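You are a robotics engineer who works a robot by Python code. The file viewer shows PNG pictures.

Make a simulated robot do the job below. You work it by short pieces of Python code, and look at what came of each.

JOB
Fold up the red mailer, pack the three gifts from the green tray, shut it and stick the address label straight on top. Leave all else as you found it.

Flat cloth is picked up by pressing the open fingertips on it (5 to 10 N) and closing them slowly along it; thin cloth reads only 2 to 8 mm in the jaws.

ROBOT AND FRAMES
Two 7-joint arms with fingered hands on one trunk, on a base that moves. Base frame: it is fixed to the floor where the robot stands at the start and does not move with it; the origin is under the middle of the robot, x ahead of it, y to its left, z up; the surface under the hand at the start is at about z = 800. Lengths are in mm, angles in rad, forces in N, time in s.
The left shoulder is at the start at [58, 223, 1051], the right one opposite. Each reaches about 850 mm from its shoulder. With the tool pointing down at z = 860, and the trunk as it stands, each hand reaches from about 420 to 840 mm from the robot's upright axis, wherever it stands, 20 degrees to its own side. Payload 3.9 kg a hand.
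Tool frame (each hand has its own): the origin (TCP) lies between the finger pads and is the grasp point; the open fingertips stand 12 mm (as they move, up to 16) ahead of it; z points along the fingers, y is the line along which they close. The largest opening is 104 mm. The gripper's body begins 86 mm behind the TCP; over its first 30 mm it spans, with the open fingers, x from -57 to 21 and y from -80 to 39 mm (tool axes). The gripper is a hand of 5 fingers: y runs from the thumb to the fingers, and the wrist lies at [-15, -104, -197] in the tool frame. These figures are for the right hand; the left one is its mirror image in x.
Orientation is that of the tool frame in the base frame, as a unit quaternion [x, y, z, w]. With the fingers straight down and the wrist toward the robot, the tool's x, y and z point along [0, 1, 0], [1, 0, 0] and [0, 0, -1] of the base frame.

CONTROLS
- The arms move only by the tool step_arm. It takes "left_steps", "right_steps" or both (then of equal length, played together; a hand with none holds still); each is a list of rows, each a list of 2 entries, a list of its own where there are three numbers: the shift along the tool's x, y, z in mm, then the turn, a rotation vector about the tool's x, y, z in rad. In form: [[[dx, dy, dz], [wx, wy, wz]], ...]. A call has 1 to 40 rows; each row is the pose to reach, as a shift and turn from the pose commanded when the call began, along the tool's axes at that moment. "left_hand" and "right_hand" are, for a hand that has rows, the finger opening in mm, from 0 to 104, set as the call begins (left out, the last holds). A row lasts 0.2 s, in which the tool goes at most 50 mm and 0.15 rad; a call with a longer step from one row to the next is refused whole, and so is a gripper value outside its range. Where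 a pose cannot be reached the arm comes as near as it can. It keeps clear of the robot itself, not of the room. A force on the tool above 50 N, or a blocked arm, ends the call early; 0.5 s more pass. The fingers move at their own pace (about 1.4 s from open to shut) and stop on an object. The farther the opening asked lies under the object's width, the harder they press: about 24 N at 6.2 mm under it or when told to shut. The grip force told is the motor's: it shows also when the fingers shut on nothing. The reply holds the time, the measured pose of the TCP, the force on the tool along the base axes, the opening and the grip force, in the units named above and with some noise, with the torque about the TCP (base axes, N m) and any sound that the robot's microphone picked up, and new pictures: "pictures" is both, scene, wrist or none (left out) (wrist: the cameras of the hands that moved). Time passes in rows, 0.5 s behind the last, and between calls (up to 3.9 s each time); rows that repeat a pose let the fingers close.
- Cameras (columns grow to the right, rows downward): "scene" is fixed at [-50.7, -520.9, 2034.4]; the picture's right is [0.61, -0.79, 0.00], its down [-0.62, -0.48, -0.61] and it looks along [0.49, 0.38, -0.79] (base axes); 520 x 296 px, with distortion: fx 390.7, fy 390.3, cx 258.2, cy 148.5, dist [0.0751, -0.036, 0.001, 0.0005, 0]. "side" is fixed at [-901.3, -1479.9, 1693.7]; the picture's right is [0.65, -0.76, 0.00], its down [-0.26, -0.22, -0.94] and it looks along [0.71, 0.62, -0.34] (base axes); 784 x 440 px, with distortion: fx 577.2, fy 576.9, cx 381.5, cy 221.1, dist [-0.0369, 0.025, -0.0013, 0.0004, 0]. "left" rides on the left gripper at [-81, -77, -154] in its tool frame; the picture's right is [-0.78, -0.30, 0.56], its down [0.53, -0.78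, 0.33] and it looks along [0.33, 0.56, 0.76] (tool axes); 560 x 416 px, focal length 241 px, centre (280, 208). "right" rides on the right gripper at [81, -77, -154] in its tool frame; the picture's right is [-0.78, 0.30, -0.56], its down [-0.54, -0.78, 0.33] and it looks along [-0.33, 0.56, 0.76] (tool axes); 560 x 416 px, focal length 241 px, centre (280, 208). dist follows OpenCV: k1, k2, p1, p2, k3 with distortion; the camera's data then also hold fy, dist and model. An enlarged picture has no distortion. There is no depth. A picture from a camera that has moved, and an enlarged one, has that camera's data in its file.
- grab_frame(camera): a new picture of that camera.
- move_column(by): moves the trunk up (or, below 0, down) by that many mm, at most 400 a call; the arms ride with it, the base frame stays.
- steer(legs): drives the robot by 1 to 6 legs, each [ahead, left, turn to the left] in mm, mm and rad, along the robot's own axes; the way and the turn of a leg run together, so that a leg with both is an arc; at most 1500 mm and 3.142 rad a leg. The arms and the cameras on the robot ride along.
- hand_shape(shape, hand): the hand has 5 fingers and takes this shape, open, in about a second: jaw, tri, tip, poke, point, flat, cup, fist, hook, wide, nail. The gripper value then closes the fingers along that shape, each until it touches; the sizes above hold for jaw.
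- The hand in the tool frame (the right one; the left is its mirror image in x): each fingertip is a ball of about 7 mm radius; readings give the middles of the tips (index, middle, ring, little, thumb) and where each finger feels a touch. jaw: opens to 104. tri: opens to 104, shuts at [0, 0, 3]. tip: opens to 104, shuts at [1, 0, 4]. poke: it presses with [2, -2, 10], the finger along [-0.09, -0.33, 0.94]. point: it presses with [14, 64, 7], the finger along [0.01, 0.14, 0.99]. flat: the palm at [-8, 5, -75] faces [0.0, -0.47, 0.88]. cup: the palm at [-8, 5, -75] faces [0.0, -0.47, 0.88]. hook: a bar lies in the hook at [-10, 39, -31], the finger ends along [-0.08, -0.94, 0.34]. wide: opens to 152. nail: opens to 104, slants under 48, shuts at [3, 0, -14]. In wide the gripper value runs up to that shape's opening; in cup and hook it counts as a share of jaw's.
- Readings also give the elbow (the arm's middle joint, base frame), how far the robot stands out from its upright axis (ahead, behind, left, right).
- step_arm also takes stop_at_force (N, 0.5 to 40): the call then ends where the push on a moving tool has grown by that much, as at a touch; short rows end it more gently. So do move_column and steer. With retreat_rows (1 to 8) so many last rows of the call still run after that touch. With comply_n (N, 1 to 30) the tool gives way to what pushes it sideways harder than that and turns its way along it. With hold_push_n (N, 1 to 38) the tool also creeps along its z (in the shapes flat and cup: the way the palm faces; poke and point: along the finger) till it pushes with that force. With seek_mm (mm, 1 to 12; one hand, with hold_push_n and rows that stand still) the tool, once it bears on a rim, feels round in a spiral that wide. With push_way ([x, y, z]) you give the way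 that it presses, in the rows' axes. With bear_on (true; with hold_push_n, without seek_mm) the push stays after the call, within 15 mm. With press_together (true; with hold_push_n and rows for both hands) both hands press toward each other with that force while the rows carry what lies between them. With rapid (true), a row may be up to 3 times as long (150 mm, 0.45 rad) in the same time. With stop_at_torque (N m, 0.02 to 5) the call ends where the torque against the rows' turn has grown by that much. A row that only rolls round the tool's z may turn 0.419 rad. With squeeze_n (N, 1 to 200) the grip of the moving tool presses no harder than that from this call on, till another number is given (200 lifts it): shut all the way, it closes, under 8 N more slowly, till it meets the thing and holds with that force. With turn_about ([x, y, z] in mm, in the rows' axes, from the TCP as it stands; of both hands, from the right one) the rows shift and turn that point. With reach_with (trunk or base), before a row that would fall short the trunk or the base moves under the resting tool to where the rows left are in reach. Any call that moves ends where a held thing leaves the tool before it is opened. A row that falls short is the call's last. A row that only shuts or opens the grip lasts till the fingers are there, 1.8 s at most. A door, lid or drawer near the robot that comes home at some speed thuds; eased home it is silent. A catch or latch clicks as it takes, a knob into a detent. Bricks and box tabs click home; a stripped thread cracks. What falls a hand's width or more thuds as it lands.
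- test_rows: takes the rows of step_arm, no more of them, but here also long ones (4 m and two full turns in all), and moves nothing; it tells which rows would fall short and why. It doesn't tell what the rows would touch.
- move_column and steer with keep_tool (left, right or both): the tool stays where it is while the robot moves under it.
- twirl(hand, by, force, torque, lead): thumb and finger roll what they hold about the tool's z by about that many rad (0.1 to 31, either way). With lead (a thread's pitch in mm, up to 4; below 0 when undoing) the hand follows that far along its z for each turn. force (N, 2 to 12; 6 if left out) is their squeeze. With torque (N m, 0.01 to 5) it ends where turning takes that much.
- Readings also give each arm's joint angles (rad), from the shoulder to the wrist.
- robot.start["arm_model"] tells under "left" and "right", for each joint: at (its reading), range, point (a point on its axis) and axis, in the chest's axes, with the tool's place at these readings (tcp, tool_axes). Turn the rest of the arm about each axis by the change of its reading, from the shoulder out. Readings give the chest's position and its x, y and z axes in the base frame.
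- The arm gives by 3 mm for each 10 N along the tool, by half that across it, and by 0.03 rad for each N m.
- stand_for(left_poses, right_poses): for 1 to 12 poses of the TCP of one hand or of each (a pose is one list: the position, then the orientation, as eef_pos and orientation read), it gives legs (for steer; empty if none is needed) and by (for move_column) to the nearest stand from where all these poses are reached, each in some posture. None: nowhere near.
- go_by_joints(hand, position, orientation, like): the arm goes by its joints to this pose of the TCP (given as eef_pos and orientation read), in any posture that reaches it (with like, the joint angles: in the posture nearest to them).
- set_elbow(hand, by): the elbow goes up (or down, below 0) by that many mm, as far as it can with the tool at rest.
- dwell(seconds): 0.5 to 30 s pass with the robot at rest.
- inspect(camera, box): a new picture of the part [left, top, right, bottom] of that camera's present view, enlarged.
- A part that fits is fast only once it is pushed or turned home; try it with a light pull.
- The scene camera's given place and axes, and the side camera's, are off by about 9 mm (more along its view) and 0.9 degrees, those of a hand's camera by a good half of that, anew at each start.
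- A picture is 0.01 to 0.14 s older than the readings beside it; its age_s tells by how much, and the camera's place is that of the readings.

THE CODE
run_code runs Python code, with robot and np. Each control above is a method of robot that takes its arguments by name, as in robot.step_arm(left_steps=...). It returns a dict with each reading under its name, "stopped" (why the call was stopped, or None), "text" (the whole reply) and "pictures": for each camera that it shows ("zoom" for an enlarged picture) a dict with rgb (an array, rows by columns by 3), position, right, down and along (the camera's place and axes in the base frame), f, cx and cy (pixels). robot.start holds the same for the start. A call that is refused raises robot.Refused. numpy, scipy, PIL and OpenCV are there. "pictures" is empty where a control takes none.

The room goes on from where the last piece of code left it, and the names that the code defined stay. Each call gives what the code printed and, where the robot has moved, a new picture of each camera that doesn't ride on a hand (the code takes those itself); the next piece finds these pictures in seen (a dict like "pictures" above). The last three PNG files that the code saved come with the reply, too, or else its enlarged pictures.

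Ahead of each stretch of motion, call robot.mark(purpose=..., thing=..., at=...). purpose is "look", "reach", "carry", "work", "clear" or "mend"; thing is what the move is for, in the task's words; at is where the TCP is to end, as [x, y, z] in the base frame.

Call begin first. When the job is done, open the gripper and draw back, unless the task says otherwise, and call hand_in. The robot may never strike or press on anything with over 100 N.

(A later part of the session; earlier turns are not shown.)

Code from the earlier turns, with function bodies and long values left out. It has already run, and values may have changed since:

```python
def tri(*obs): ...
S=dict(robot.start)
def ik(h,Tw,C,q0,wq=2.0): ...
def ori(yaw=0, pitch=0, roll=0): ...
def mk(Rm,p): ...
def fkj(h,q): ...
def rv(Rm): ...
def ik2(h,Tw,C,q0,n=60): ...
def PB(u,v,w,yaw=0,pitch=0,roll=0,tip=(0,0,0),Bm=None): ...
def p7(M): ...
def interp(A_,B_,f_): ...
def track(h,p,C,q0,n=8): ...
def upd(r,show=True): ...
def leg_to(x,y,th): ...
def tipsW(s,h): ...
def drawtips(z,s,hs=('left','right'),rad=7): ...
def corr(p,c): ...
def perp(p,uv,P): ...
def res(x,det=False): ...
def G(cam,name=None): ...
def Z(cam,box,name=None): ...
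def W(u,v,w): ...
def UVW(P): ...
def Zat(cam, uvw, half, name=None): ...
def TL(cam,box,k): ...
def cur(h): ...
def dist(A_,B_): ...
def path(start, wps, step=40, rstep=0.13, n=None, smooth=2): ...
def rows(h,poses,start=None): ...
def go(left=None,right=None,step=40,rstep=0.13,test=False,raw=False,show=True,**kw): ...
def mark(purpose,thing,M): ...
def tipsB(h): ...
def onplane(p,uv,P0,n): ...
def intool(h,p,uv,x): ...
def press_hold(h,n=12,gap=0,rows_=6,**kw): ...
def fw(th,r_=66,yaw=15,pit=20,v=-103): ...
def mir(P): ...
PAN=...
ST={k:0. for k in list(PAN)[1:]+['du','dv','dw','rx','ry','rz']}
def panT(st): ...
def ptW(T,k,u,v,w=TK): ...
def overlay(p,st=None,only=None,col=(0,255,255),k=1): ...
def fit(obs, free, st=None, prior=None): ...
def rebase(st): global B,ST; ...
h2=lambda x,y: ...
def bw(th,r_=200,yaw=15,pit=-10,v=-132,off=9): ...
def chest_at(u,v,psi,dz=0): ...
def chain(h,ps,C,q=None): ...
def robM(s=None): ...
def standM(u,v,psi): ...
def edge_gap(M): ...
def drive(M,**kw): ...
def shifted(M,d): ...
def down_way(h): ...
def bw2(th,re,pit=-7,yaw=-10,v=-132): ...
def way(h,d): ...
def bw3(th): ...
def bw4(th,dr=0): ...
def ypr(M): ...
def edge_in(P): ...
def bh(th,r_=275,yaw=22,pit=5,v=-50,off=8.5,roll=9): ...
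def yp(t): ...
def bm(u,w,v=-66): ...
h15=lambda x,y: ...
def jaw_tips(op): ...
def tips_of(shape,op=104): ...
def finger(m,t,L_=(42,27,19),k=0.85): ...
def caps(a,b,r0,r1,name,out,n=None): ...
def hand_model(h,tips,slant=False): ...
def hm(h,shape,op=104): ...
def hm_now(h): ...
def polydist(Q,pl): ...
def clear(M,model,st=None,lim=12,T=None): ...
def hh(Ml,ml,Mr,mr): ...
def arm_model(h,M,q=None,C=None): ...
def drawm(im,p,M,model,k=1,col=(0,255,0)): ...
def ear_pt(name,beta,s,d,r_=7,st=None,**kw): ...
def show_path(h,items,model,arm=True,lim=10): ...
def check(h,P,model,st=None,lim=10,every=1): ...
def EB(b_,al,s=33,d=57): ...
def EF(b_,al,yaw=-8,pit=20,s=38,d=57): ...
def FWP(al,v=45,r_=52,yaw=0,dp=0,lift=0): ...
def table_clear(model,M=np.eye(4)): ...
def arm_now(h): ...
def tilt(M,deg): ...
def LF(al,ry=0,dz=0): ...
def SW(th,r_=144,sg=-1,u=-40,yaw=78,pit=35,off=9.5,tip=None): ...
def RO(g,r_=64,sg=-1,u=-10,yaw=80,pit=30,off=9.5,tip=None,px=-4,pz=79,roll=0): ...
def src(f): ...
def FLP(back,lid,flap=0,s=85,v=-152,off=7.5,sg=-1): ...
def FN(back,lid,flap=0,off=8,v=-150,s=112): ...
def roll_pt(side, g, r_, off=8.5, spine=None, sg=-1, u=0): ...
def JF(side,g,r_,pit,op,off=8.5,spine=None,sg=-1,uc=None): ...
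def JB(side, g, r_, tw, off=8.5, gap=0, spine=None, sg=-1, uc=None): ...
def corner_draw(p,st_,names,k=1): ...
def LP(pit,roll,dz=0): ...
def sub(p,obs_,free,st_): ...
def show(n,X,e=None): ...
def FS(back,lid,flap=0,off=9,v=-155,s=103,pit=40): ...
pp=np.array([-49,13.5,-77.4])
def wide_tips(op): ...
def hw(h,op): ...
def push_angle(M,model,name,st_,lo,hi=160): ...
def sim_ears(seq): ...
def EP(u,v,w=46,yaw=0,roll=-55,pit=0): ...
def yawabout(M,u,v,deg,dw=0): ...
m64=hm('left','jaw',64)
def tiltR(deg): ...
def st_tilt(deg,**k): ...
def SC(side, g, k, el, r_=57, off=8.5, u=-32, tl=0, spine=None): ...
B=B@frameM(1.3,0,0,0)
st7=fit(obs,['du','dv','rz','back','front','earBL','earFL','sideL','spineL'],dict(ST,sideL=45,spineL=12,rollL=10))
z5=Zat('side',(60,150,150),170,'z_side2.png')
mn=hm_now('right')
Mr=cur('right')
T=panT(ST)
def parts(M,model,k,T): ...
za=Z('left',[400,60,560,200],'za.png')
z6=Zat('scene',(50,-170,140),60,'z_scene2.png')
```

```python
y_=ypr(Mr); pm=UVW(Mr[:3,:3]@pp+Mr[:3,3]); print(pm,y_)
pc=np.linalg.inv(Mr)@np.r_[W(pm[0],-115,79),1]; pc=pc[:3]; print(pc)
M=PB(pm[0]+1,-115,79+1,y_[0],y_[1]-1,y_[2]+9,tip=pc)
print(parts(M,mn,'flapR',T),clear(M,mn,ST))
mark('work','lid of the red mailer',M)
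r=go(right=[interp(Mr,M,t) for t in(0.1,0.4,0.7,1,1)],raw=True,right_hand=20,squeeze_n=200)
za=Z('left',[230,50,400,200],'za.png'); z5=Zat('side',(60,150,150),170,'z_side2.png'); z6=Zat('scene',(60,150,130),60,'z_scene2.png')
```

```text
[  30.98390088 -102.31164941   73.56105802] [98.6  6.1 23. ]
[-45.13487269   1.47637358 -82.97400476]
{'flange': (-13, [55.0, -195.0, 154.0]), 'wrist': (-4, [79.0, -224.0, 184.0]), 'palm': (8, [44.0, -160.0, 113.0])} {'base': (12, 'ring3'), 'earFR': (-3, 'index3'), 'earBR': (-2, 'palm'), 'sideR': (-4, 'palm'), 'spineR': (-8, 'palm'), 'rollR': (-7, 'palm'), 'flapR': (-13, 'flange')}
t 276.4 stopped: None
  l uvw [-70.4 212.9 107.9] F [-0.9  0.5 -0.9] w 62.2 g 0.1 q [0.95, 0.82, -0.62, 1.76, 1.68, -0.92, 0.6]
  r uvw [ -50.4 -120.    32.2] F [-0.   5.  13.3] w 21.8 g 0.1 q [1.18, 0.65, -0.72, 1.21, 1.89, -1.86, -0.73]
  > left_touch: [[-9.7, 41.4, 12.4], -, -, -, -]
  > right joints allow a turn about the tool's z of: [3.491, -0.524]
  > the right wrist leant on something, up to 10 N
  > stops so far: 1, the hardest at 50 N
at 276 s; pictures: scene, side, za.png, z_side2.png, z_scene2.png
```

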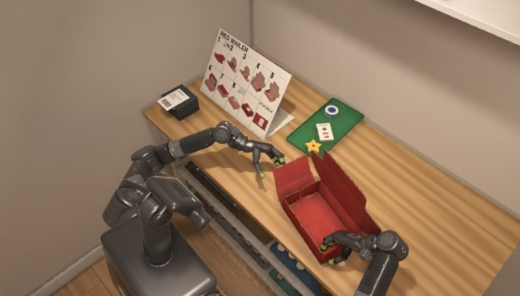

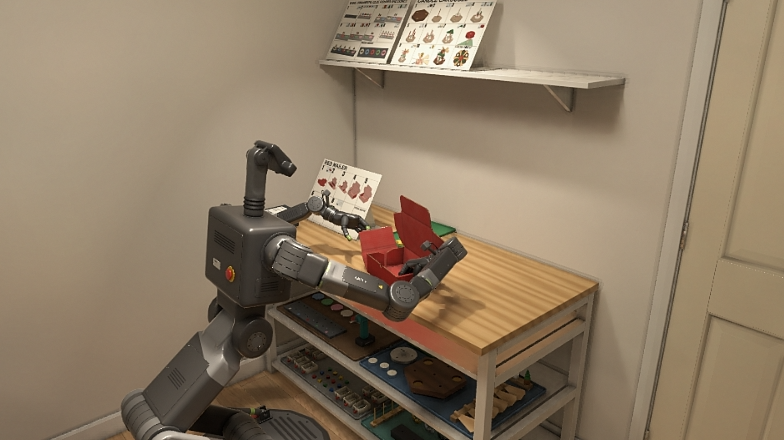

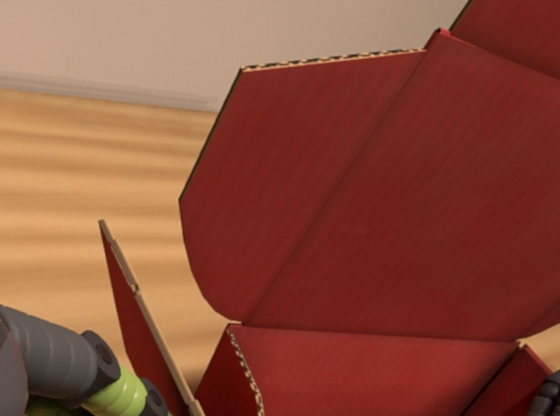

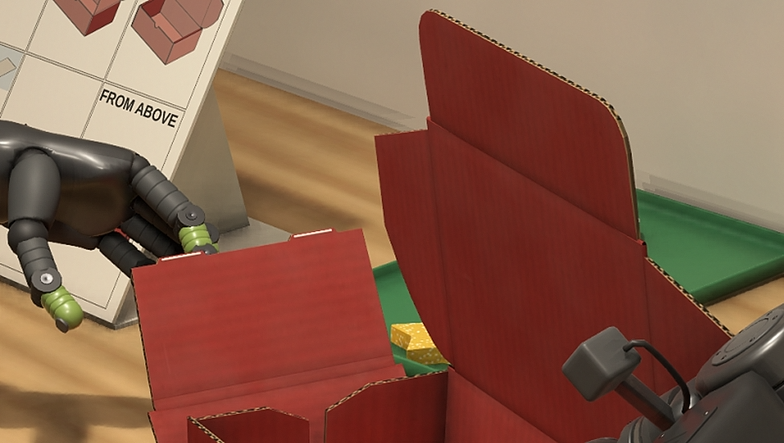

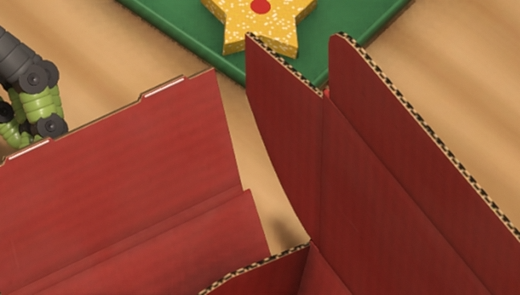

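```python
for n,ob in[('roll corner',[(za,(102,219)),(z5,(362,229)),(z6,(213,68))]),('flap top corner',[(za,(242,72)),(z5,(375,137)),(z6,(245,36))]),('flap low corner',[(za,(181,201)),(z5,(386,222)),(z6,(247,90))]),('wall top',[(za,(231,324)),(z5,(448,368)),(z6,(310,242))]),('lid top',[(za,(441,31)),(z5,(427,118)),(z6,(325,89))]),('roll front',[(z5,(132,269)),(z6,(-1,-1))][:1]+[(z5,(132,269))])][:5]:
    X,e=tri(*ob); print(n,UVW(X).round(1),e)
pl=G('left'); pr=G('right','a_right.png'); z2=Zat('side',(0,60,60),220,'z_side.png')
```

```text
roll corner [ 66.  207.8 128.3] [0.4, 0.8, 0.5]
flap top corner [ 59.2 178.1 193. ] [0.6, 0.7, 1.1]
flap low corner [ 66.5 178.8 141.8] [1.1, 0.9, 0.2]
wall top [ 75.7 119.8  75.3] [0.0, 0.1, 0.1]
lid top [ 57.5 112.2 224.7] [0.5, 0.1, 0.6]
at 276 s; pictures: a_right.png, z_side.png
```

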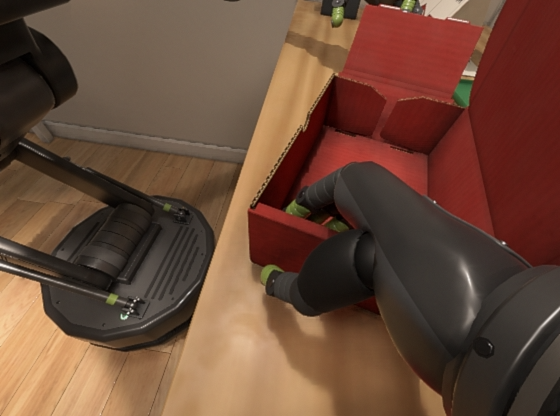

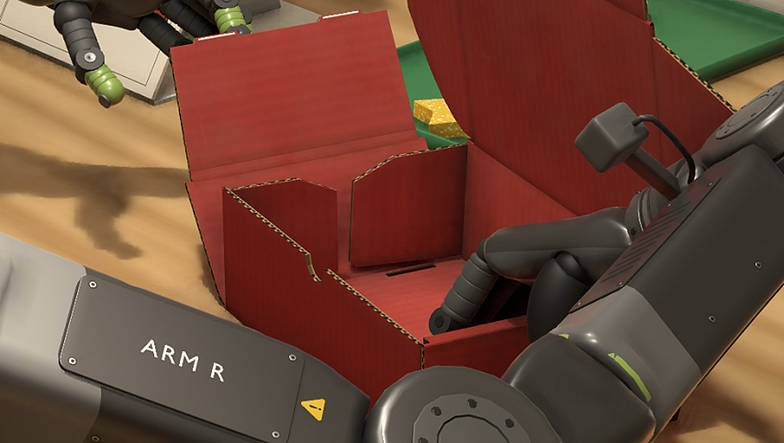

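```python
obs=[(z2,(421,345),'sideR',(-77.8,-196.4,0)),(z2,(225,188),'front',(-151.5,117.5,1.5)),(z2,(468,143),'back',(151.5,117.5,3)),(z2,(171,48),'rollL',(-70.8,275.3,3)),(z2,(388,11),'rollL',(70.8,275.3,3)),(z2,(185,184),'sideL',(-77.8,196.4,3)),(z2,(411,269),'base',(40.5,114.3,3)),
(z6,(213,68),'rollL',(70.8,275.3,3)),(z6,(310,242),'back',(151.5,117.5,3)),(z6,(325,89),'lid',(301.7,110,3)),(z5,(427,118),'lid',(301.7,110,3)),(z6,(250,189),'sideL',(77.8,196.4,3)),
(pr,(250,262),'sideR',(-77.8,-120.5,0)),(pr,(336,73),'front',(-151.5,117.5,1.5)),(pr,(368,5),'rollL',(-70.8,275.3,3))]
st7=fit(obs,['du','dv','rz','back','front','lid','sideL','spineL'],dict(ST)); rebase(st7)
Mr=cur('right'); Ml=cur('left'); y_=ypr(Mr); pm=UVW(Mr[:3,:3]@pc+Mr[:3,3]); print(pm,y_,tipsB('left')[0])
Mr2=PB(pm[0]+0.5,pm[1],pm[2]-1,y_[0],y_[1]+1.2,y_[2]+3.5,tip=pc)
w=[SC(54,16,0.05,57,58,9,-29)[0],SC(62,16,0.18,55,58,8.5,-29)[0],SC(72,16,0.33,52,57,8.5,-30)[0]]
Pl=[Ml]+path(Ml,w,n=8,smooth=0); Pr=[interp(Mr,Mr2,min(1,(i+1)/2)) for i in range(len(Pl))]
mark('work','left side wall of the red mailer',Pl[-1])
r=go(left=Pl,right=Pr,raw=True,stop_at_force=4.5)
za=Z('left',[200,30,420,230],'za.png'); z5=Zat('side',(40,130,120),170,'z_side2.png'); z6=Zat('scene',(60,150,130),60,'z_scene2.png')
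```

```text
{'du': -0.7, 'dv': 0.7, 'rz': 1.2, 'back': 87.2, 'front': 89.8, 'lid': 9.7, 'sideL': 49.4, 'spineL': 5.0} res [ 0.3 -0.3  0.8 -1.3 -0.5 -2.   0.2 -0.2 -0.1 -0.6  1.1 -1.   0.3  0.3
  1.4 -0.2 -0.  -0.5 -0.   0.4  0.1 -0.7  0.3 -0.1 -0.2 -1.6 -1.3  1.1
 -3.1  2. ]
B [ 583.2 -281.2  800.6] -22.73
[  29.70485968 -114.00508039   78.85412091] [97.5  4.5 31.8] [-26.9 206.2 112.5]
t 278.2 stopped: stopped in row 5 (right hand): the force on the tool changed by as much as was asked; the commanded pose now lies on the row's line, as far along as the tool got
  l uvw [-66.  196.4 117.8] F [ 0.1 -0.1 -0.2] w 62.1 g 0.0 q [0.95, 0.8, -0.61, 1.8, 1.65, -0.88, 0.51]
  r uvw [ -52.5 -119.    37.7] F [ 1.2 -0.1  0.8] w 21.3 g 0.0 q [1.2, 0.67, -0.77, 1.19, 1.97, -1.84, -0.71]
  > left_touch: [[-10.5, 41.7, 11.9], -, -, -, -]
  > left joints allow a turn about the tool's z of: [2.094, -3.142]
  > right joints allow a turn about the tool's z of: [3.491, -0.524]
  > the right wrist leant on something, up to 7 N
  > stops so far: 1, the hardest at 50 N
  > stopped in row 5 (right hand): the force on the tool changed by as much as was asked; the commanded pose now lies on the row's line, as far along as the tool got
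at 278 s; pictures: scene, side, za.png, z_side2.png, z_scene2.png
```

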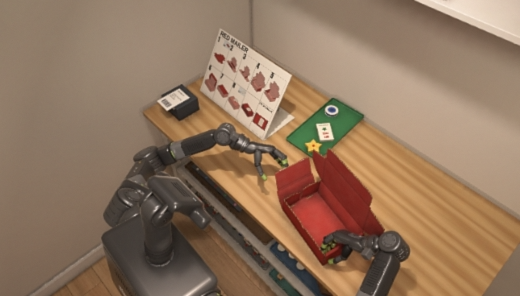

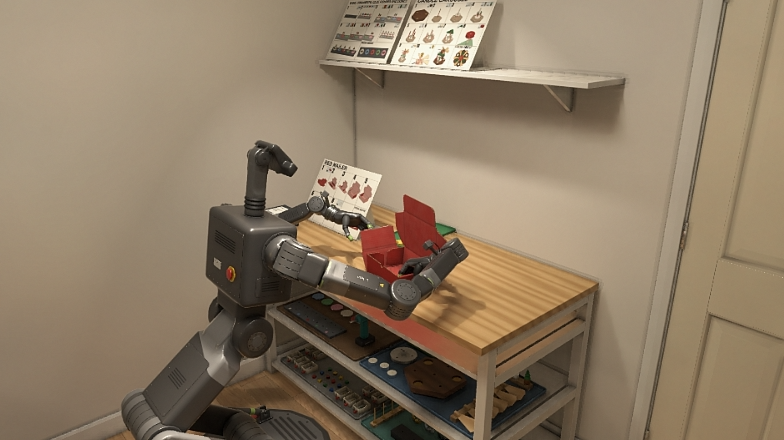

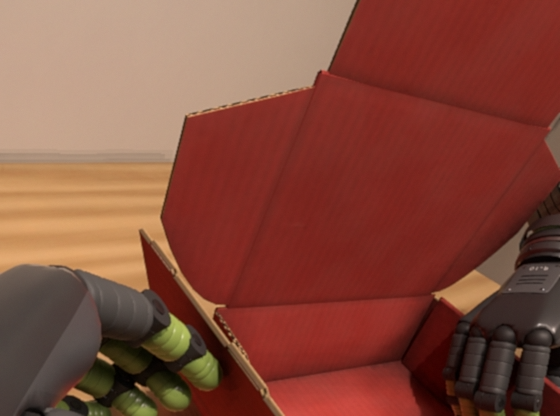

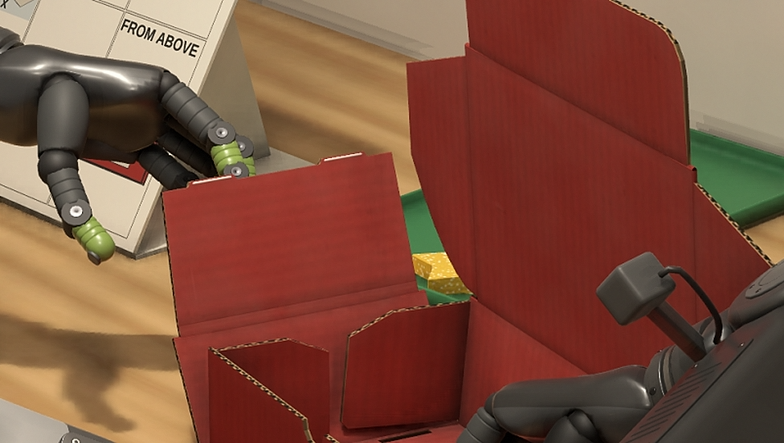

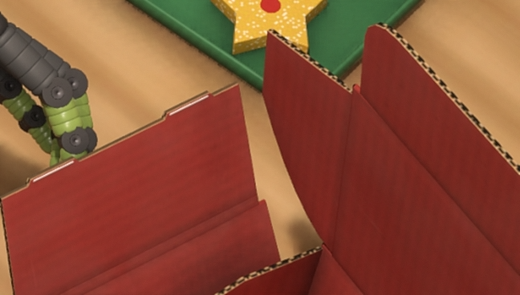

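```python
pr=G('right','a_right.png'); z2=Zat('side',(0,60,60),220,'z_side.png')
for n,ob in[('roll corner',[(za,(142,230)),(z5,(391,153)),(z6,(238,85))]),('flap top corner',[(za,(188,118)),(z5,(407,64)),(z6,(267,33))]),('flap low corner',[(za,(163,220)),(z5,(410,154)),(z6,(263,90))]),('wall top',[(za,(217,308)),(z5,(470,300)),(z6,(323,246))]),('lid top',[(za,(321,72)),(z5,(466,46)),(z6,(355,87))])]:
    X,e=tri(*ob); print(n,UVW(X).round(1),e)
```

```text
roll corner [ 65.8 186.1 138.7] [0.8, 1.0, 0.3]
flap top corner [ 68.1 172.8 194.8] [0.4, 1.0, 0.7]
flap low corner [ 71.7 173.7 142.3] [1.3, 0.2, 1.5]
wall top [ 78.6 115.4  75.2] [0.3, 0.4, 0.1]
lid top [ 69.1 106.9 225.3] [0.1, 0.2, 0.2]
at 278 s; pictures: a_right.png, z_side.png
```

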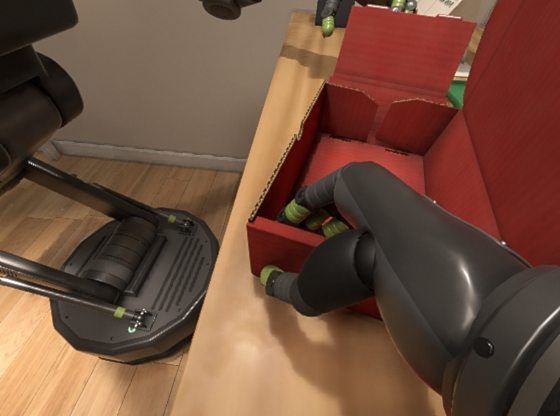

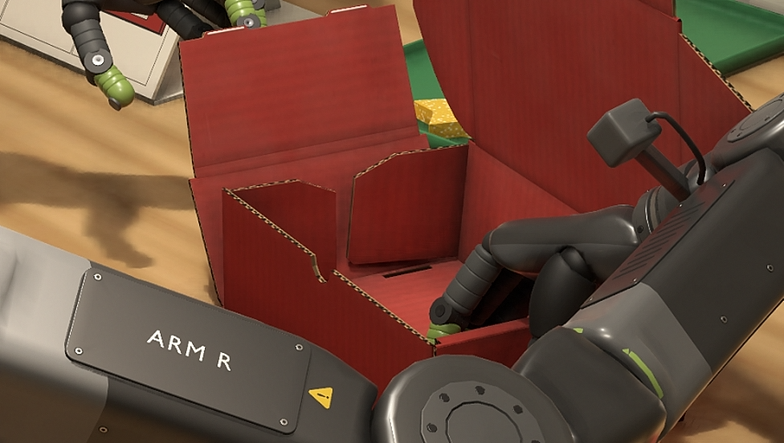

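```python
obs=[(z2,(225,189),'front',(-151.5,117.5,1.5)),(z2,(469,144),'back',(151.5,117.5,3)),(z2,(179,41),'rollL',(-70.8,275.3,3)),(z2,(396,5),'rollL',(70.8,275.3,3)),(z2,(189,180),'sideL',(-77.8,196.4,3)),(z2,(407,270),'base',(40.5,114.3,3)),(z2,(221,305),'front',(-76.3,117.5,0)),
(z6,(238,85),'rollL',(70.8,275.3,3)),(z6,(323,246),'back',(151.5,117.5,3)),(z6,(355,87),'lid',(301.7,110,3)),(z5,(466,46),'lid',(301.7,110,3)),(z6,(265,200),'sideL',(77.8,196.4,3)),(z6,(3,200),'rollL',(-70.8,275.3,3)),
(pr,(252,273),'sideR',(-77.8,-120.5,0)),(pr,(326,82),'front',(-151.5,117.5,1.5)),(pr,(351,5),'rollL',(-70.8,275.3,3)),(pr,(247,223),'sideR',(-77.8,-196.4,0))]
st7=fit(obs,['du','dv','rz','back','front','lid','sideL','spineL'],dict(ST)); rebase(st7)
Mr=cur('right'); Ml=cur('left'); y_=ypr(Mr); pm=UVW(Mr[:3,:3]@pc+Mr[:3,3]); print(pm,y_,tipsB('left')[0],tipsB('right').round(0))
UC=-27
M100,op,s100,pit=JB(90,102,55,38,gap=1,sg=1); print(op,pit,UVW(M100[:3,3]))
its=[SC(66,15,0.24,54,58,8.5,-30),SC(78,16,0.45,50,57,8.5,-31),SC(90,22,0.7,47,57,8.5,-32),SC(90,50,0.92,47,56,8.5,-33),SC(90,76,1,46,56,8.5,-33),(M100,dict(s100,spineL=70,rollL=32,earFL=90,earBL=90))]
q=np.array(S['left_joint angles'])
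for M,s_ in its:
    am,q,e=arm_model('left',M,q); print(UVW(M[:3,3]).round(0),clear(M,m64,s_,lim=10),'ik',round(e),q.round(1),table_clear(am),hh(M,m64,Mr,hm_now('right')))
```

```text
{'du': -2.1, 'dv': -2.6, 'rz': 1.3, 'back': 83.2, 'front': 90.6, 'lid': 10.4, 'sideL': 60.5, 'spineL': 0.2} res [-0.8  0.3 -0.2 -2.1 -0.1  1.4 -0.5 -0.7  0.6  0.3 -0.7  1.2  0.3  4.
  1.4  0.8 -0.2 -1.6 -0.6 -2.  -0.8 -1.2  1.4  1.3 -0.6  1.1 -0.3 -0.5
  0.5  1.7  0.7  4.5  0.4 -2.2]
B [ 580.3 -282.8  800.6] -21.47
[  31.27451564 -113.70366065   80.51951126] [96.1  6.1 34.3] [-23.7 189.4 126.4] [[ -60.  -98.   39.]
 [ -48.  -98.   30.]
 [ -32.  -95.   24.]
 [ -12.  -92.   26.]
 [ -54. -133.   33.]]
63.71398709755498 33.71737914934674 [-27.          98.17273811  62.1102644 ]
[-64. 185. 119.] {'rollL': (0, 'index3')} ik 0 [ 0.9  0.8 -0.6  1.8  1.7 -0.9  0.3] (88, 'forearm') (236, 'index3', 'middle1')
[-57. 163. 119.] {'rollL': (0, 'index3')} ik 0 [ 0.9  0.6 -0.6  1.7  1.8 -1.  -0.2] (66, 'forearm') (210, 'index3', 'middle1')
[-44. 133. 114.] {'rollL': (0, 'index3')} ik 0 [ 1.   0.5 -0.5  1.5  1.9 -1.1 -0.7] (44, 'forearm') (177, 'index3', 'middle1')
[-32. 109.  98.] {'earFL': (7, 'thumb3'), 'sideL': (4, 'thumb3'), 'spineL': (8, 'thumb3'), 'rollL': (-1, 'middle3')} ik 0 [ 1.1  0.3 -0.5  1.2  2.  -1.4 -1.1] (31, 'forearm') (148, 'index3', 'middle1')
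[-27.  93.  77.] {'earFL': (-8, 'thumb3'), 'sideL': (-8, 'thumb3'), 'rollL': (0, 'middle3')} ik 0 [ 1.1  0.2 -0.6  1.1  2.  -1.4 -1.3] (27, 'forearm') (125, 'index3', 'middle1')
[-27.  98.  62.] {'earFL': (3, 'thumb3'), 'sideL': (0, 'thumb3'), 'rollL': (3, 'middle3')} ik 0 [ 1.2  0.3 -0.7  1.2  1.9 -1.4 -1.2] (44, 'forearm') (119, 'middle2', 'middle1')
at 278 s; pictures: none, as the robot has not moved
```

```python
w=[SC(66,12,0.24,54,58,8.5,-28)[0],SC(78,16,0.45,49,57,8.5,-30)[0],SC(90,22,0.7,44,57,8.5,-32)[0],SC(90,50,0.92,38,56,8.5,-33)[0],SC(90,78,1,32,55,8.5,-33)[0],M100]
for M,s_ in zip(w[3:5],[SC(90,50,0.92,38)[1],SC(90,78,1,32)[1]]): print(clear(M,m64,s_,lim=10))
Pl=[Ml]+path(Ml,w,step=18,rstep=0.125)+[M100]; n=len(Pl)
Ra=shifted(Mr,(0,0,-8)); Rb=PB(pm[0]-1,pm[1],pm[2]-11,y_[0]-2,y_[1],24,tip=pc)
Pr=[interp(Mr,Ra,0.6),Ra]+[Ra]*(n-7)+[interp(Ra,Rb,t) for t in(0.25,0.5,0.75,1,1)]
print(n,clear(Rb,hm_now('right'),ST))
mark('work','left side wall and roll-over flap',M100)
r=go(left=Pl,right=Pr,raw=True)
pl=G('left','a_left.png'); pr=G('right','a_right.png'); z4=Zat('scene',(0,90,70),140,'z_scene.png')
```

```text
{'rollL': (0, 'middle3')}
{'earFL': (4, 'thumb3'), 'sideL': (1, 'thumb3'), 'rollL': (0, 'middle3')}
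16 {'base': (-7, 'ring3'), 'earFR': (3, 'thumb3'), 'earBR': (-10, 'palm'), 'sideR': (-13, 'palm'), 'spineR': (-15, 'palm'), 'rollR': (-13, 'palm'), 'flapR': (3, 'wrist'), 'table': (-4, 'ring3')}
t 281.9 stopped: None
  l uvw [-28.1  98.3  61.2] F [ 0.6 -0.1  2.1] w 63.7 g 0.0 q [1.15, 0.27, -0.65, 1.16, 1.88, -1.44, -1.19]
  r uvw [ -45.5 -112.9   19.3] F [-1.7 -1.  18.4] w 20.1 g 0.0 q [1.14, 0.72, -0.74, 1.32, 1.88, -1.7, -0.78]
  > left_touch: [[-5.7, 35.6, 9.0], [9.5, 37.9, 11.2], -, -, -]
  > right_touch: [-, -, [-31.0, 15.9, 6.9], -, [1.5, -14.7, 3.5]]
  > left joints allow a turn about the tool's z of: [1.047, -4.189]
  > right joints allow a turn about the tool's z of: [3.84, -0.873]
  > stops so far: 1, the hardest at 50 N
at 282 s; pictures: scene, side, a_left.png, a_right.png, z_scene.png
```

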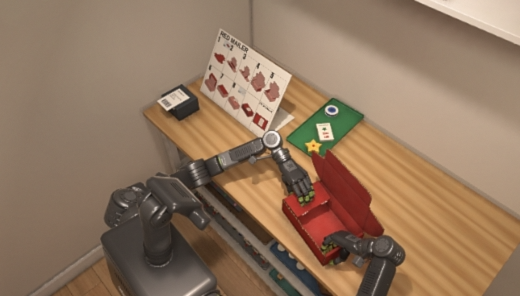

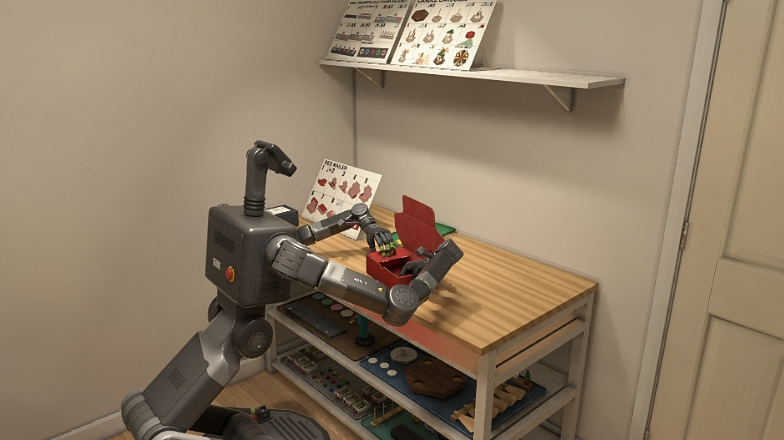

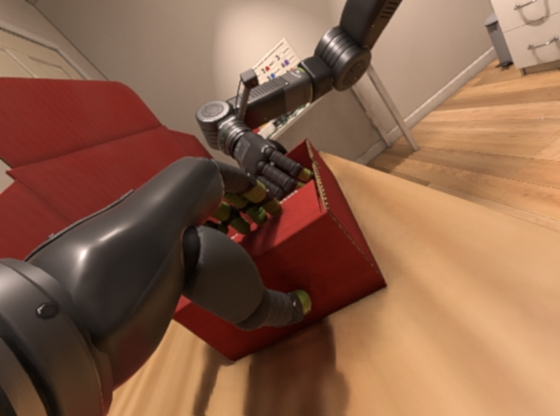

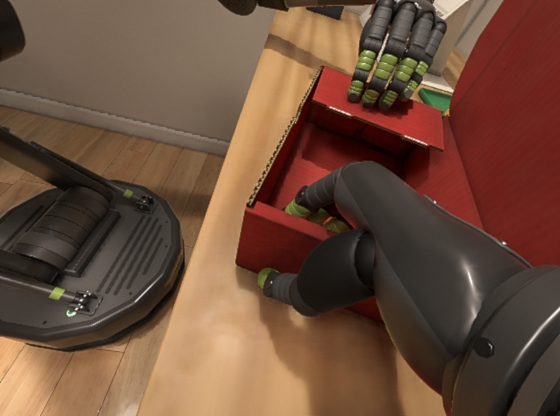

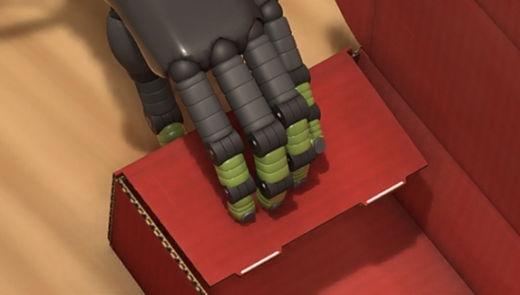

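```python
za=Z('left',[290,170,370,230],'za.png'); zb=Z('right',[300,55,360,100],'zb.png'); z2=Zat('side',(0,40,60),200,'z_side.png')
```

```text
at 282 s; pictures: za.png, zb.png, z_side.png
```

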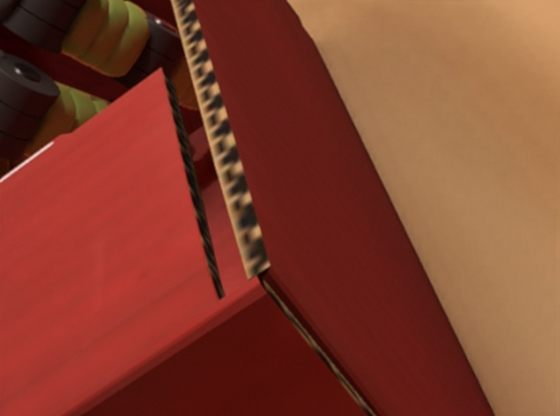

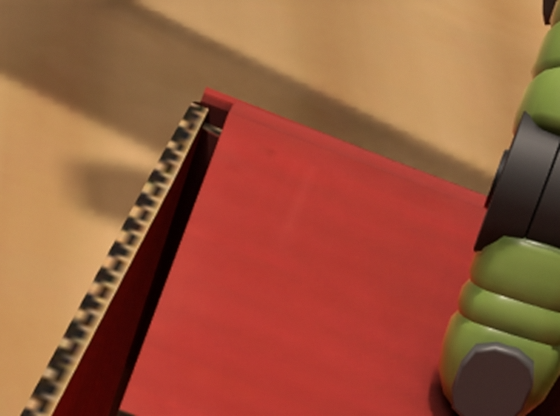

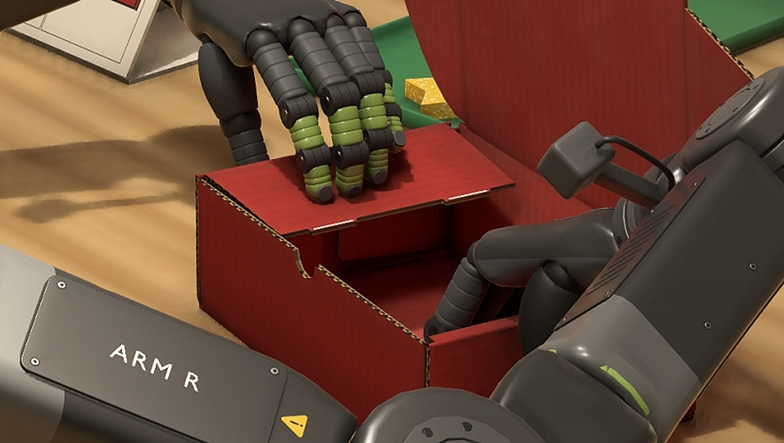

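```python
obs=[(z2,(196,176),'sideL',(-77.8,196.4,0)),(z2,(199,309),'sideL',(-77.8,120.5,0)),(z2,(426,347),'sideR',(-77.8,-196.4,0)),(z2,(282,237),'rollL',(-70.8,275.3,0)),(z2,(515,184),'rollL',(70.8,275.3,0)),(z2,(458,124),'back',(151.5,117.5,3)),
(z4,(113,174),'sideL',(-77.8,196.4,0)),(z4,(210,286),'rollL',(-70.8,275.3,0)),(z4,(428,164),'rollL',(70.8,275.3,0)),(z4,(356,52),'back',(151.5,117.5,3)),
(pl,(387,285),'sideL',(-77.8,120.5,0)),(pl,(233,361),'sideL',(77.8,120.5,0)),(pr,(236,263),'sideR',(-77.8,-120.5,0)),(pr,(443,150),'rollL',(70.8,275.3,0))]
st7=fit(obs,['du','dv','rz','back','sideL','rollL'],dict(ST,sideL=90,spineL=80,rollL=20,earFL=90,earBL=90)); rebase(st7)
print(tipsB('left').round(1),ypr(cur('left')))
for g,r_,tw in[(123,55,36),(143,55,32),(161,55,28)]:
    M,op,s_,pit=JB(90,g,r_,tw,gap=0.5,spine=85,sg=1); print(g,round(op),round(pit),UVW(M[:3,3]).round(0),clear(M,hm('left','jaw',op),s_,lim=6),arm_model('left',M)[1:])
```

```text
{'du': 0.3, 'dv': -2.1, 'rz': 1.0, 'back': 85.8, 'sideL': 91.3, 'rollL': 15.5} res [ 0.2 -0.9 -1.4 -2.7 -0.  -1.9 -1.1 -0.9 -0.3 -0.3 -1.5 -0.4  0.5 -0.9
 -0.2  0.4  0.1  0.5  0.6 -1.8 -0.5 -2.2 -0.2 -1.9  0.1  0.7  0.8  1.6]
B [ 579.7 -284.9  800.6] -20.46
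[[-33.4  65.3  79.7]
 [-16.3  64.6  80.7]
 [  0.4  67.   83. ]
 [ 14.5  71.8  94.7]
 [-25.8 132.3  36.3]] [-91.3  33.8   0.5]
123 54 17 [-27.  97.  49.] {'earFL': (3, 'thumb3'), 'sideL': (0, 'thumb3'), 'rollL': (0, 'middle3')} (array([ 1.25502668,  0.26663823, -0.79086736,  1.20985855,  1.69982948,
       -1.43881525, -1.02303688]), np.float64(0.0017565470911751562))
143 41 9 [-27. 102.  39.] {'earFL': (2, 'thumb3'), 'sideL': (-1, 'thumb3'), 'rollL': (0, 'middle3')} (array([ 1.30639604,  0.25736916, -0.86632543,  1.21522948,  1.61809838,
       -1.46938819, -0.96643448]), np.float64(0.0061478228706195))
161 26 3 [-27. 109.  32.] {'earFL': (3, 'thumb3'), 'sideL': (0, 'thumb3'), 'rollL': (0, 'middle3')} (array([ 1.3399668 ,  0.25013688, -0.91842131,  1.2148089 ,  1.5637997 ,
       -1.49700182, -0.93377738]), np.float64(0.010727505360602286))
at 282 s; pictures: none, as the robot has not moved
```

```python
for g,r_,tw in[(123,55,36),(143,55,32),(161,55,28)]:
    M,op,s_,pit=JB(90,g,r_,tw,gap=0.5,spine=85,sg=1)
    mark('work','left roll-over flap',M)
    r=go(left=path(cur('left'),[M],n=2),raw=True,left_hand=float(op))
    if r['stopped'] or np.linalg.norm(S['left_force'])>16: break
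else:
    M=PB(UC,117,25,-90,0,0); mark('work','left roll-over flap',M)
    r=go(left=path(cur('left'),[M],n=2)+[M]*3,raw=True,left_hand=0)
print(tipsB('left').round(1))
pl=G('left','a_left.png'); zb=Z('right',[290,40,460,190],'zb.png'); z4=Zat('scene',(0,90,50),140,'z_scene.png')
```

```text
t 282.9 stopped: None
  l uvw [-26.3  98.2  48.9] F [0.3 1.  3.4] w 53.6 g 4.8 q [1.26, 0.28, -0.81, 1.23, 1.72, -1.43, -1.01]
  r uvw [ -48.2 -109.8   19.8] F [-4.4 -2.5 20.4] w 20.2 g 0.0 q [1.14, 0.72, -0.74, 1.32, 1.88, -1.7, -0.79]
  > left_touch: [[-5.8, 30.5, 7.9], [11.1, 31.9, 8.0], [28.3, 28.6, 4.2], -, [-0.1, -26.7, 4.6]]
  > right_touch: [-, -, [-31.9, 17.0, 6.6], -, [-0.3, -14.7, 4.2]]
  > left joints allow a turn about the tool's z of: [1.047, -4.189]
  > stops so far: 1, the hardest at 50 N
t 283.8 stopped: None
  l uvw [-26.2 100.1  38.8] F [-0.5  1.4  3.8] w 45.9 g 7.5 q [1.31, 0.27, -0.88, 1.23, 1.63, -1.46, -0.96]
  r uvw [ -47.8 -110.2   19.8] F [-3.4 -2.3 19.5] w 20.2 g 0.0 q [1.14, 0.72, -0.74, 1.32, 1.88, -1.7, -0.79]
  > left_touch: [[-5.9, 26.0, 6.8], [11.2, 26.1, 7.2], -, -, [0.5, -20.8, 3.0]]
  > right_touch: [-, -, [-31.3, 16.2, 8.0], -, [-0.3, -13.7, 3.4]]
  > left joints allow a turn about the tool's z of: [1.047, -4.014]
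  > stops so far: 1, the hardest at 50 N
t 285.2 stopped: None
  l uvw [-27.5 112.5  32.8] F [1.8 5.  6.6] w 30.3 g 18.1 q [1.35, 0.27, -0.93, 1.24, 1.57, -1.49, -0.92]
  r uvw [ -47.7 -110.7   21.6] F [-3.9 -5.1 18.9] w 19.9 g 0.1 q [1.14, 0.73, -0.74, 1.32, 1.88, -1.7, -0.79]
  > left_touch: [[-5.6, 15.2, 3.1], [9.3, 15.4, 3.9], -, -, [0.4, -8.9, 0.7]]
  > right_touch: [-, -, [-31.6, 16.0, 8.2], -, [0.5, -15.0, 4.2]]
  > left joints allow a turn about the tool's z of: [1.047, -4.014]
  > stops so far: 1, the hardest at 50 N
t 286.8 stopped: None
  l uvw [-27.1 114.   32.2] F [ 0.1  4.1 15.3] w 24.2 g 24.1 q [1.36, 0.27, -0.94, 1.24, 1.56, -1.5, -0.92]
  r uvw [ -47.7 -111.1   21.7] F [-1.9 -5.5 18.7] w 19.9 g 0.1 q [1.14, 0.72, -0.74, 1.32, 1.88, -1.7, -0.79]
  > left_touch: [[-5.0, 12.4, 4.1], [11.2, 13.5, 2.1], [27.7, 12.7, 0.2], -, [0.9, -7.4, 1.0]]
  > right_touch: [-, -, [-30.9, 16.5, 7.4], -, [0.9, -13.3, 2.9]]
  > left joints allow a turn about the tool's z of: [1.047, -4.014]
  > stops so far: 1, the hardest at 50 N
[[-32.   97.2  29.6]
 [-16.3  96.3  30.3]
 [  1.2  95.3  32.3]
 [ 15.   95.1  45.6]
 [-26.4 126.8  31.3]]
at 288 s; pictures: scene, side, a_left.png, zb.png, z_scene.png
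```

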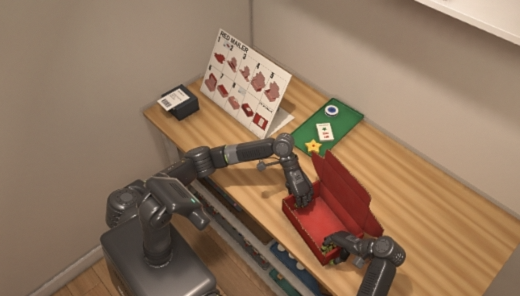

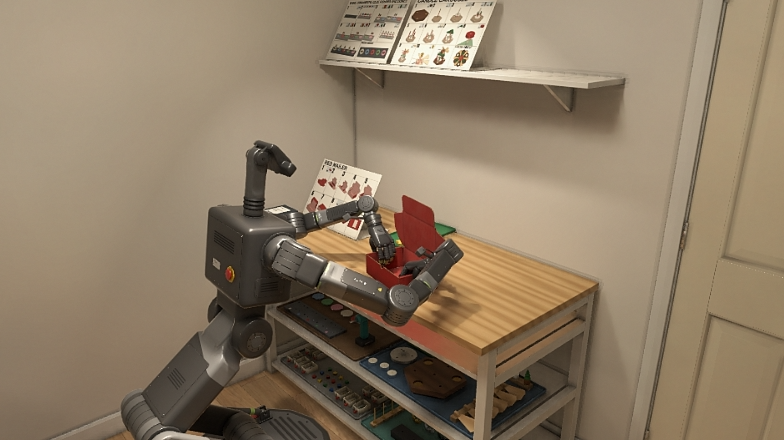

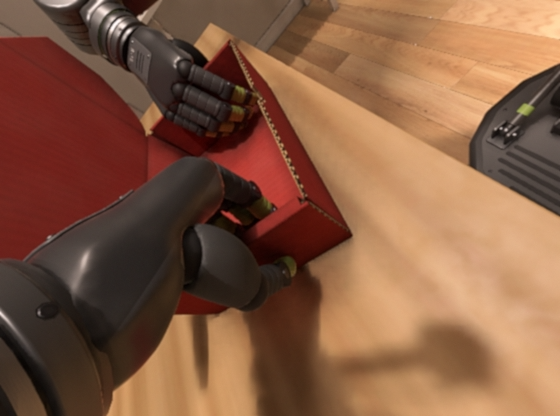

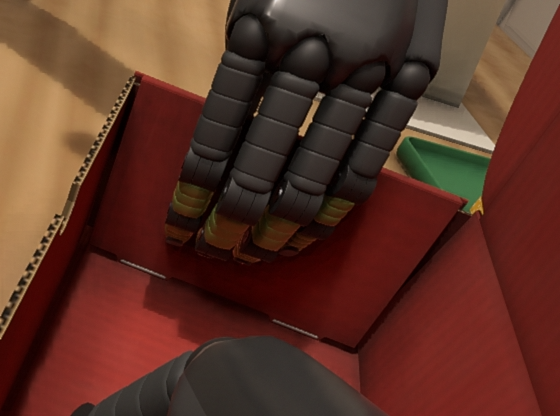

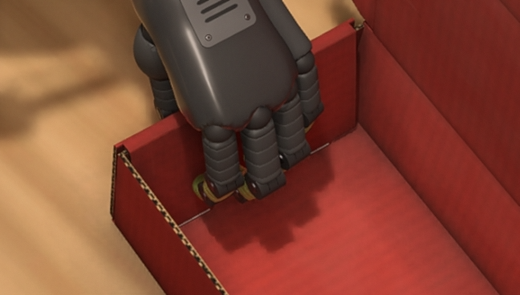

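```python
za=Z('left',[275,175,335,220],'za.png'); zb=Z('right',[310,120,410,194],'zb.png'); z2=Zat('side',(-60,110,70),60,'z_side.png')
```

```text
at 288 s; pictures: za.png, zb.png, z_side.png
```

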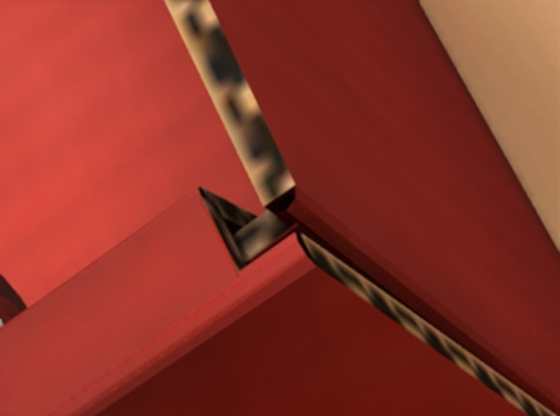

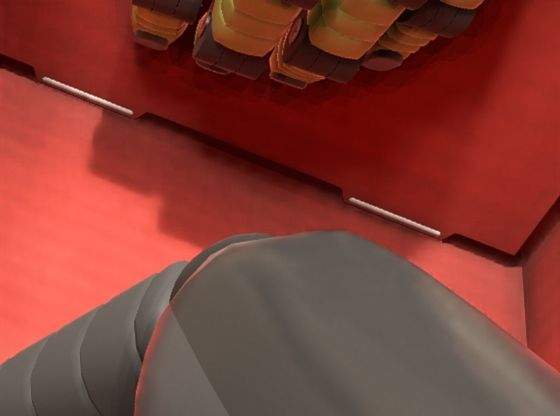

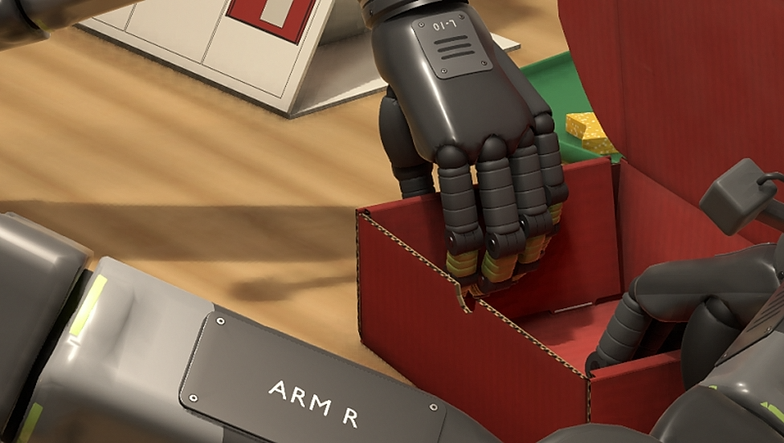

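```python
Ml=cur('left'); p_=UVW(Ml[:3,3]); y_=ypr(Ml); print(y_)
M=PB(p_[0],p_[1]+3,p_[2]+8,y_[0],y_[1]+3,y_[2])
mark('work','left roll-over flap',Ml)
r=go(left=[interp(Ml,M,t) for t in(0.33,0.67,1,1,1)],raw=True)
print(tipsB('left').round(1))
za=Z('left',[275,175,335,220],'za.png'); zb=Z('right',[310,110,410,184],'zb.png')
```

```text
[-90.3   0.7   0.6]
t 289.3 stopped: None
  l uvw [-27.5 119.1  32.2] F [1.2 4.1 2.6] w 14.5 g 24.2 q [1.34, 0.28, -0.92, 1.23, 1.59, -1.5, -0.94]
  r uvw [ -47.5 -111.    21.7] F [-2.7 -5.  18.6] w 19.7 g 0.1 q [1.14, 0.73, -0.74, 1.32, 1.88, -1.7, -0.79]
  > left_touch: [[-6.2, 7.0, 2.0], [11.2, 7.2, 2.0], -, -, [-0.7, -2.8, 1.6]]
  > right_touch: [-, -, [-31.1, 17.2, 8.2], -, [-0.3, -13.6, 3.5]]
  > left joints allow a turn about the tool's z of: [1.047, -4.014]
  > stops so far: 1, the hardest at 50 N
[[-33.8 107.9  30.4]
 [-16.4 107.1  30.9]
 [ -0.9 105.5  35.5]
 [ 13.9 106.3  44.8]
 [-26.7 125.7  29.8]]
at 289 s; pictures: scene, side, za.png, zb.png
```

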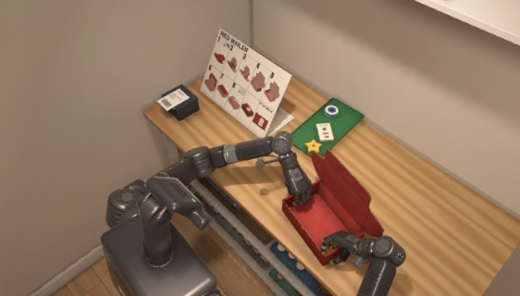

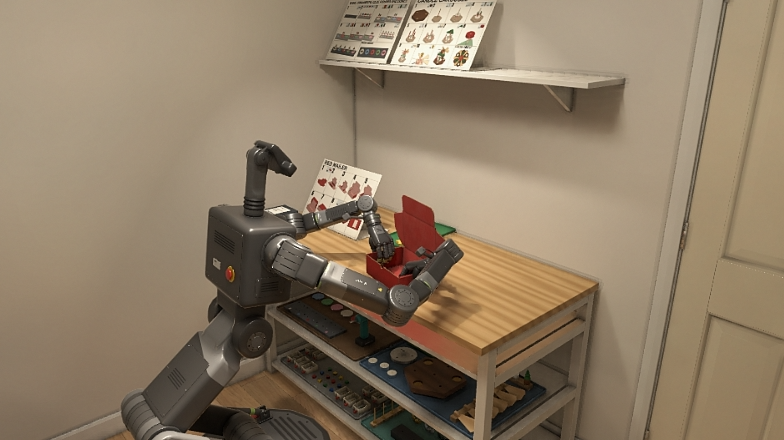

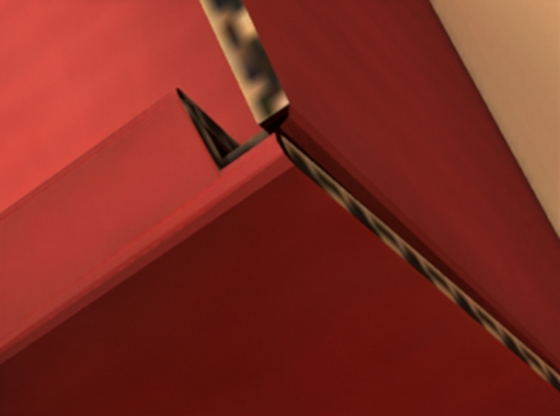

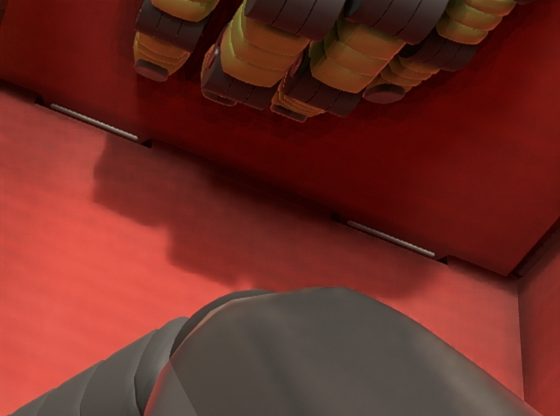

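```python
Ml=cur('left'); D=PB(-46,117,25,-90,8,-21)
print(clear(D,hm('left','jaw',44),dict(ST,spineL=88,rollL=92,sideL=90,lid=11),lim=20),arm_model('left',D)[1].round(2))
mark('work','left roll-over flap',PB(-46,117,21,-90,8,-21))
r=go(left=[Ml]+path(Ml,[D],step=10,rstep=0.1),raw=True,left_hand=44)
M=PB(-46,117,9,-90,8,-24)
r=go(left=path(cur('left'),[M],n=4)+[M]*2,raw=True,stop_at_force=30)
print(tipsB('left').round(1),B[:3,:3].T@np.array(S['left_moment']))
za=Z('left',[250,150,350,225],'za.png'); zb=Z('right',[310,110,410,184],'zb.png')
```

```text
{'base': (9, 'ring3'), 'front': (16, 'index3'), 'earFL': (14, 'palm'), 'earBL': (0, 'palm'), 'sideL': (-3, 'palm'), 'spineL': (-6, 'palm'), 'rollL': (-4, 'palm'), 'table': (11, 'thumb3')} [ 1.37  0.17 -0.9   0.89  1.76 -1.69 -0.93]
t 292.6 stopped: None
  l uvw [-47.4 115.2  24.9] F [ 0.3 -0.3  1.2] w 44.0 g 0.1 q [1.36, 0.18, -0.88, 0.92, 1.75, -1.69, -0.92]
  r uvw [ -46.2 -110.1   19.2] F [-1.9 -1.4 18.4] w 19.8 g 0.1 q [1.14, 0.73, -0.73, 1.32, 1.88, -1.69, -0.79]
  > right_touch: [-, -, [-30.8, 15.7, 8.0], -, [-0.8, -12.6, 2.9]]
  > left joints allow a turn about the tool's z of: [0.349, -3.316]
  > stops so far: 1, the hardest at 50 N
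t 294.2 stopped: None
  l uvw [-43.9 116.2  20.4] F [-6.4 -0.8 22.8] w 43.9 g 0.1 q [1.36, 0.16, -0.89, 0.87, 1.74, -1.69, -0.96]
  r uvw [ -47.6 -110.8   19.2] F [ 2.  -2.1 16.7] w 19.7 g 0.1 q [1.14, 0.72, -0.74, 1.32, 1.88, -1.7, -0.79]
  > right_touch: [-, -, [-30.9, 13.2, 7.4], -, [-0.8, -12.5, 3.2]]
  > left joints allow a turn about the tool's z of: [0.349, -3.142]
  > heard: click, click
  > stops so far: 1, the hardest at 50 N
[[-49.5  87.1  23. ]
 [-33.7  86.8  16.8]
 [-16.6  87.5  14.5]
 [  1.3  87.2  21.7]
 [-46.4 146.1  13.3]] [ 0.01757217 -2.02133402 -0.07      ]
at 294 s; pictures: scene, side, za.png, zb.png
```

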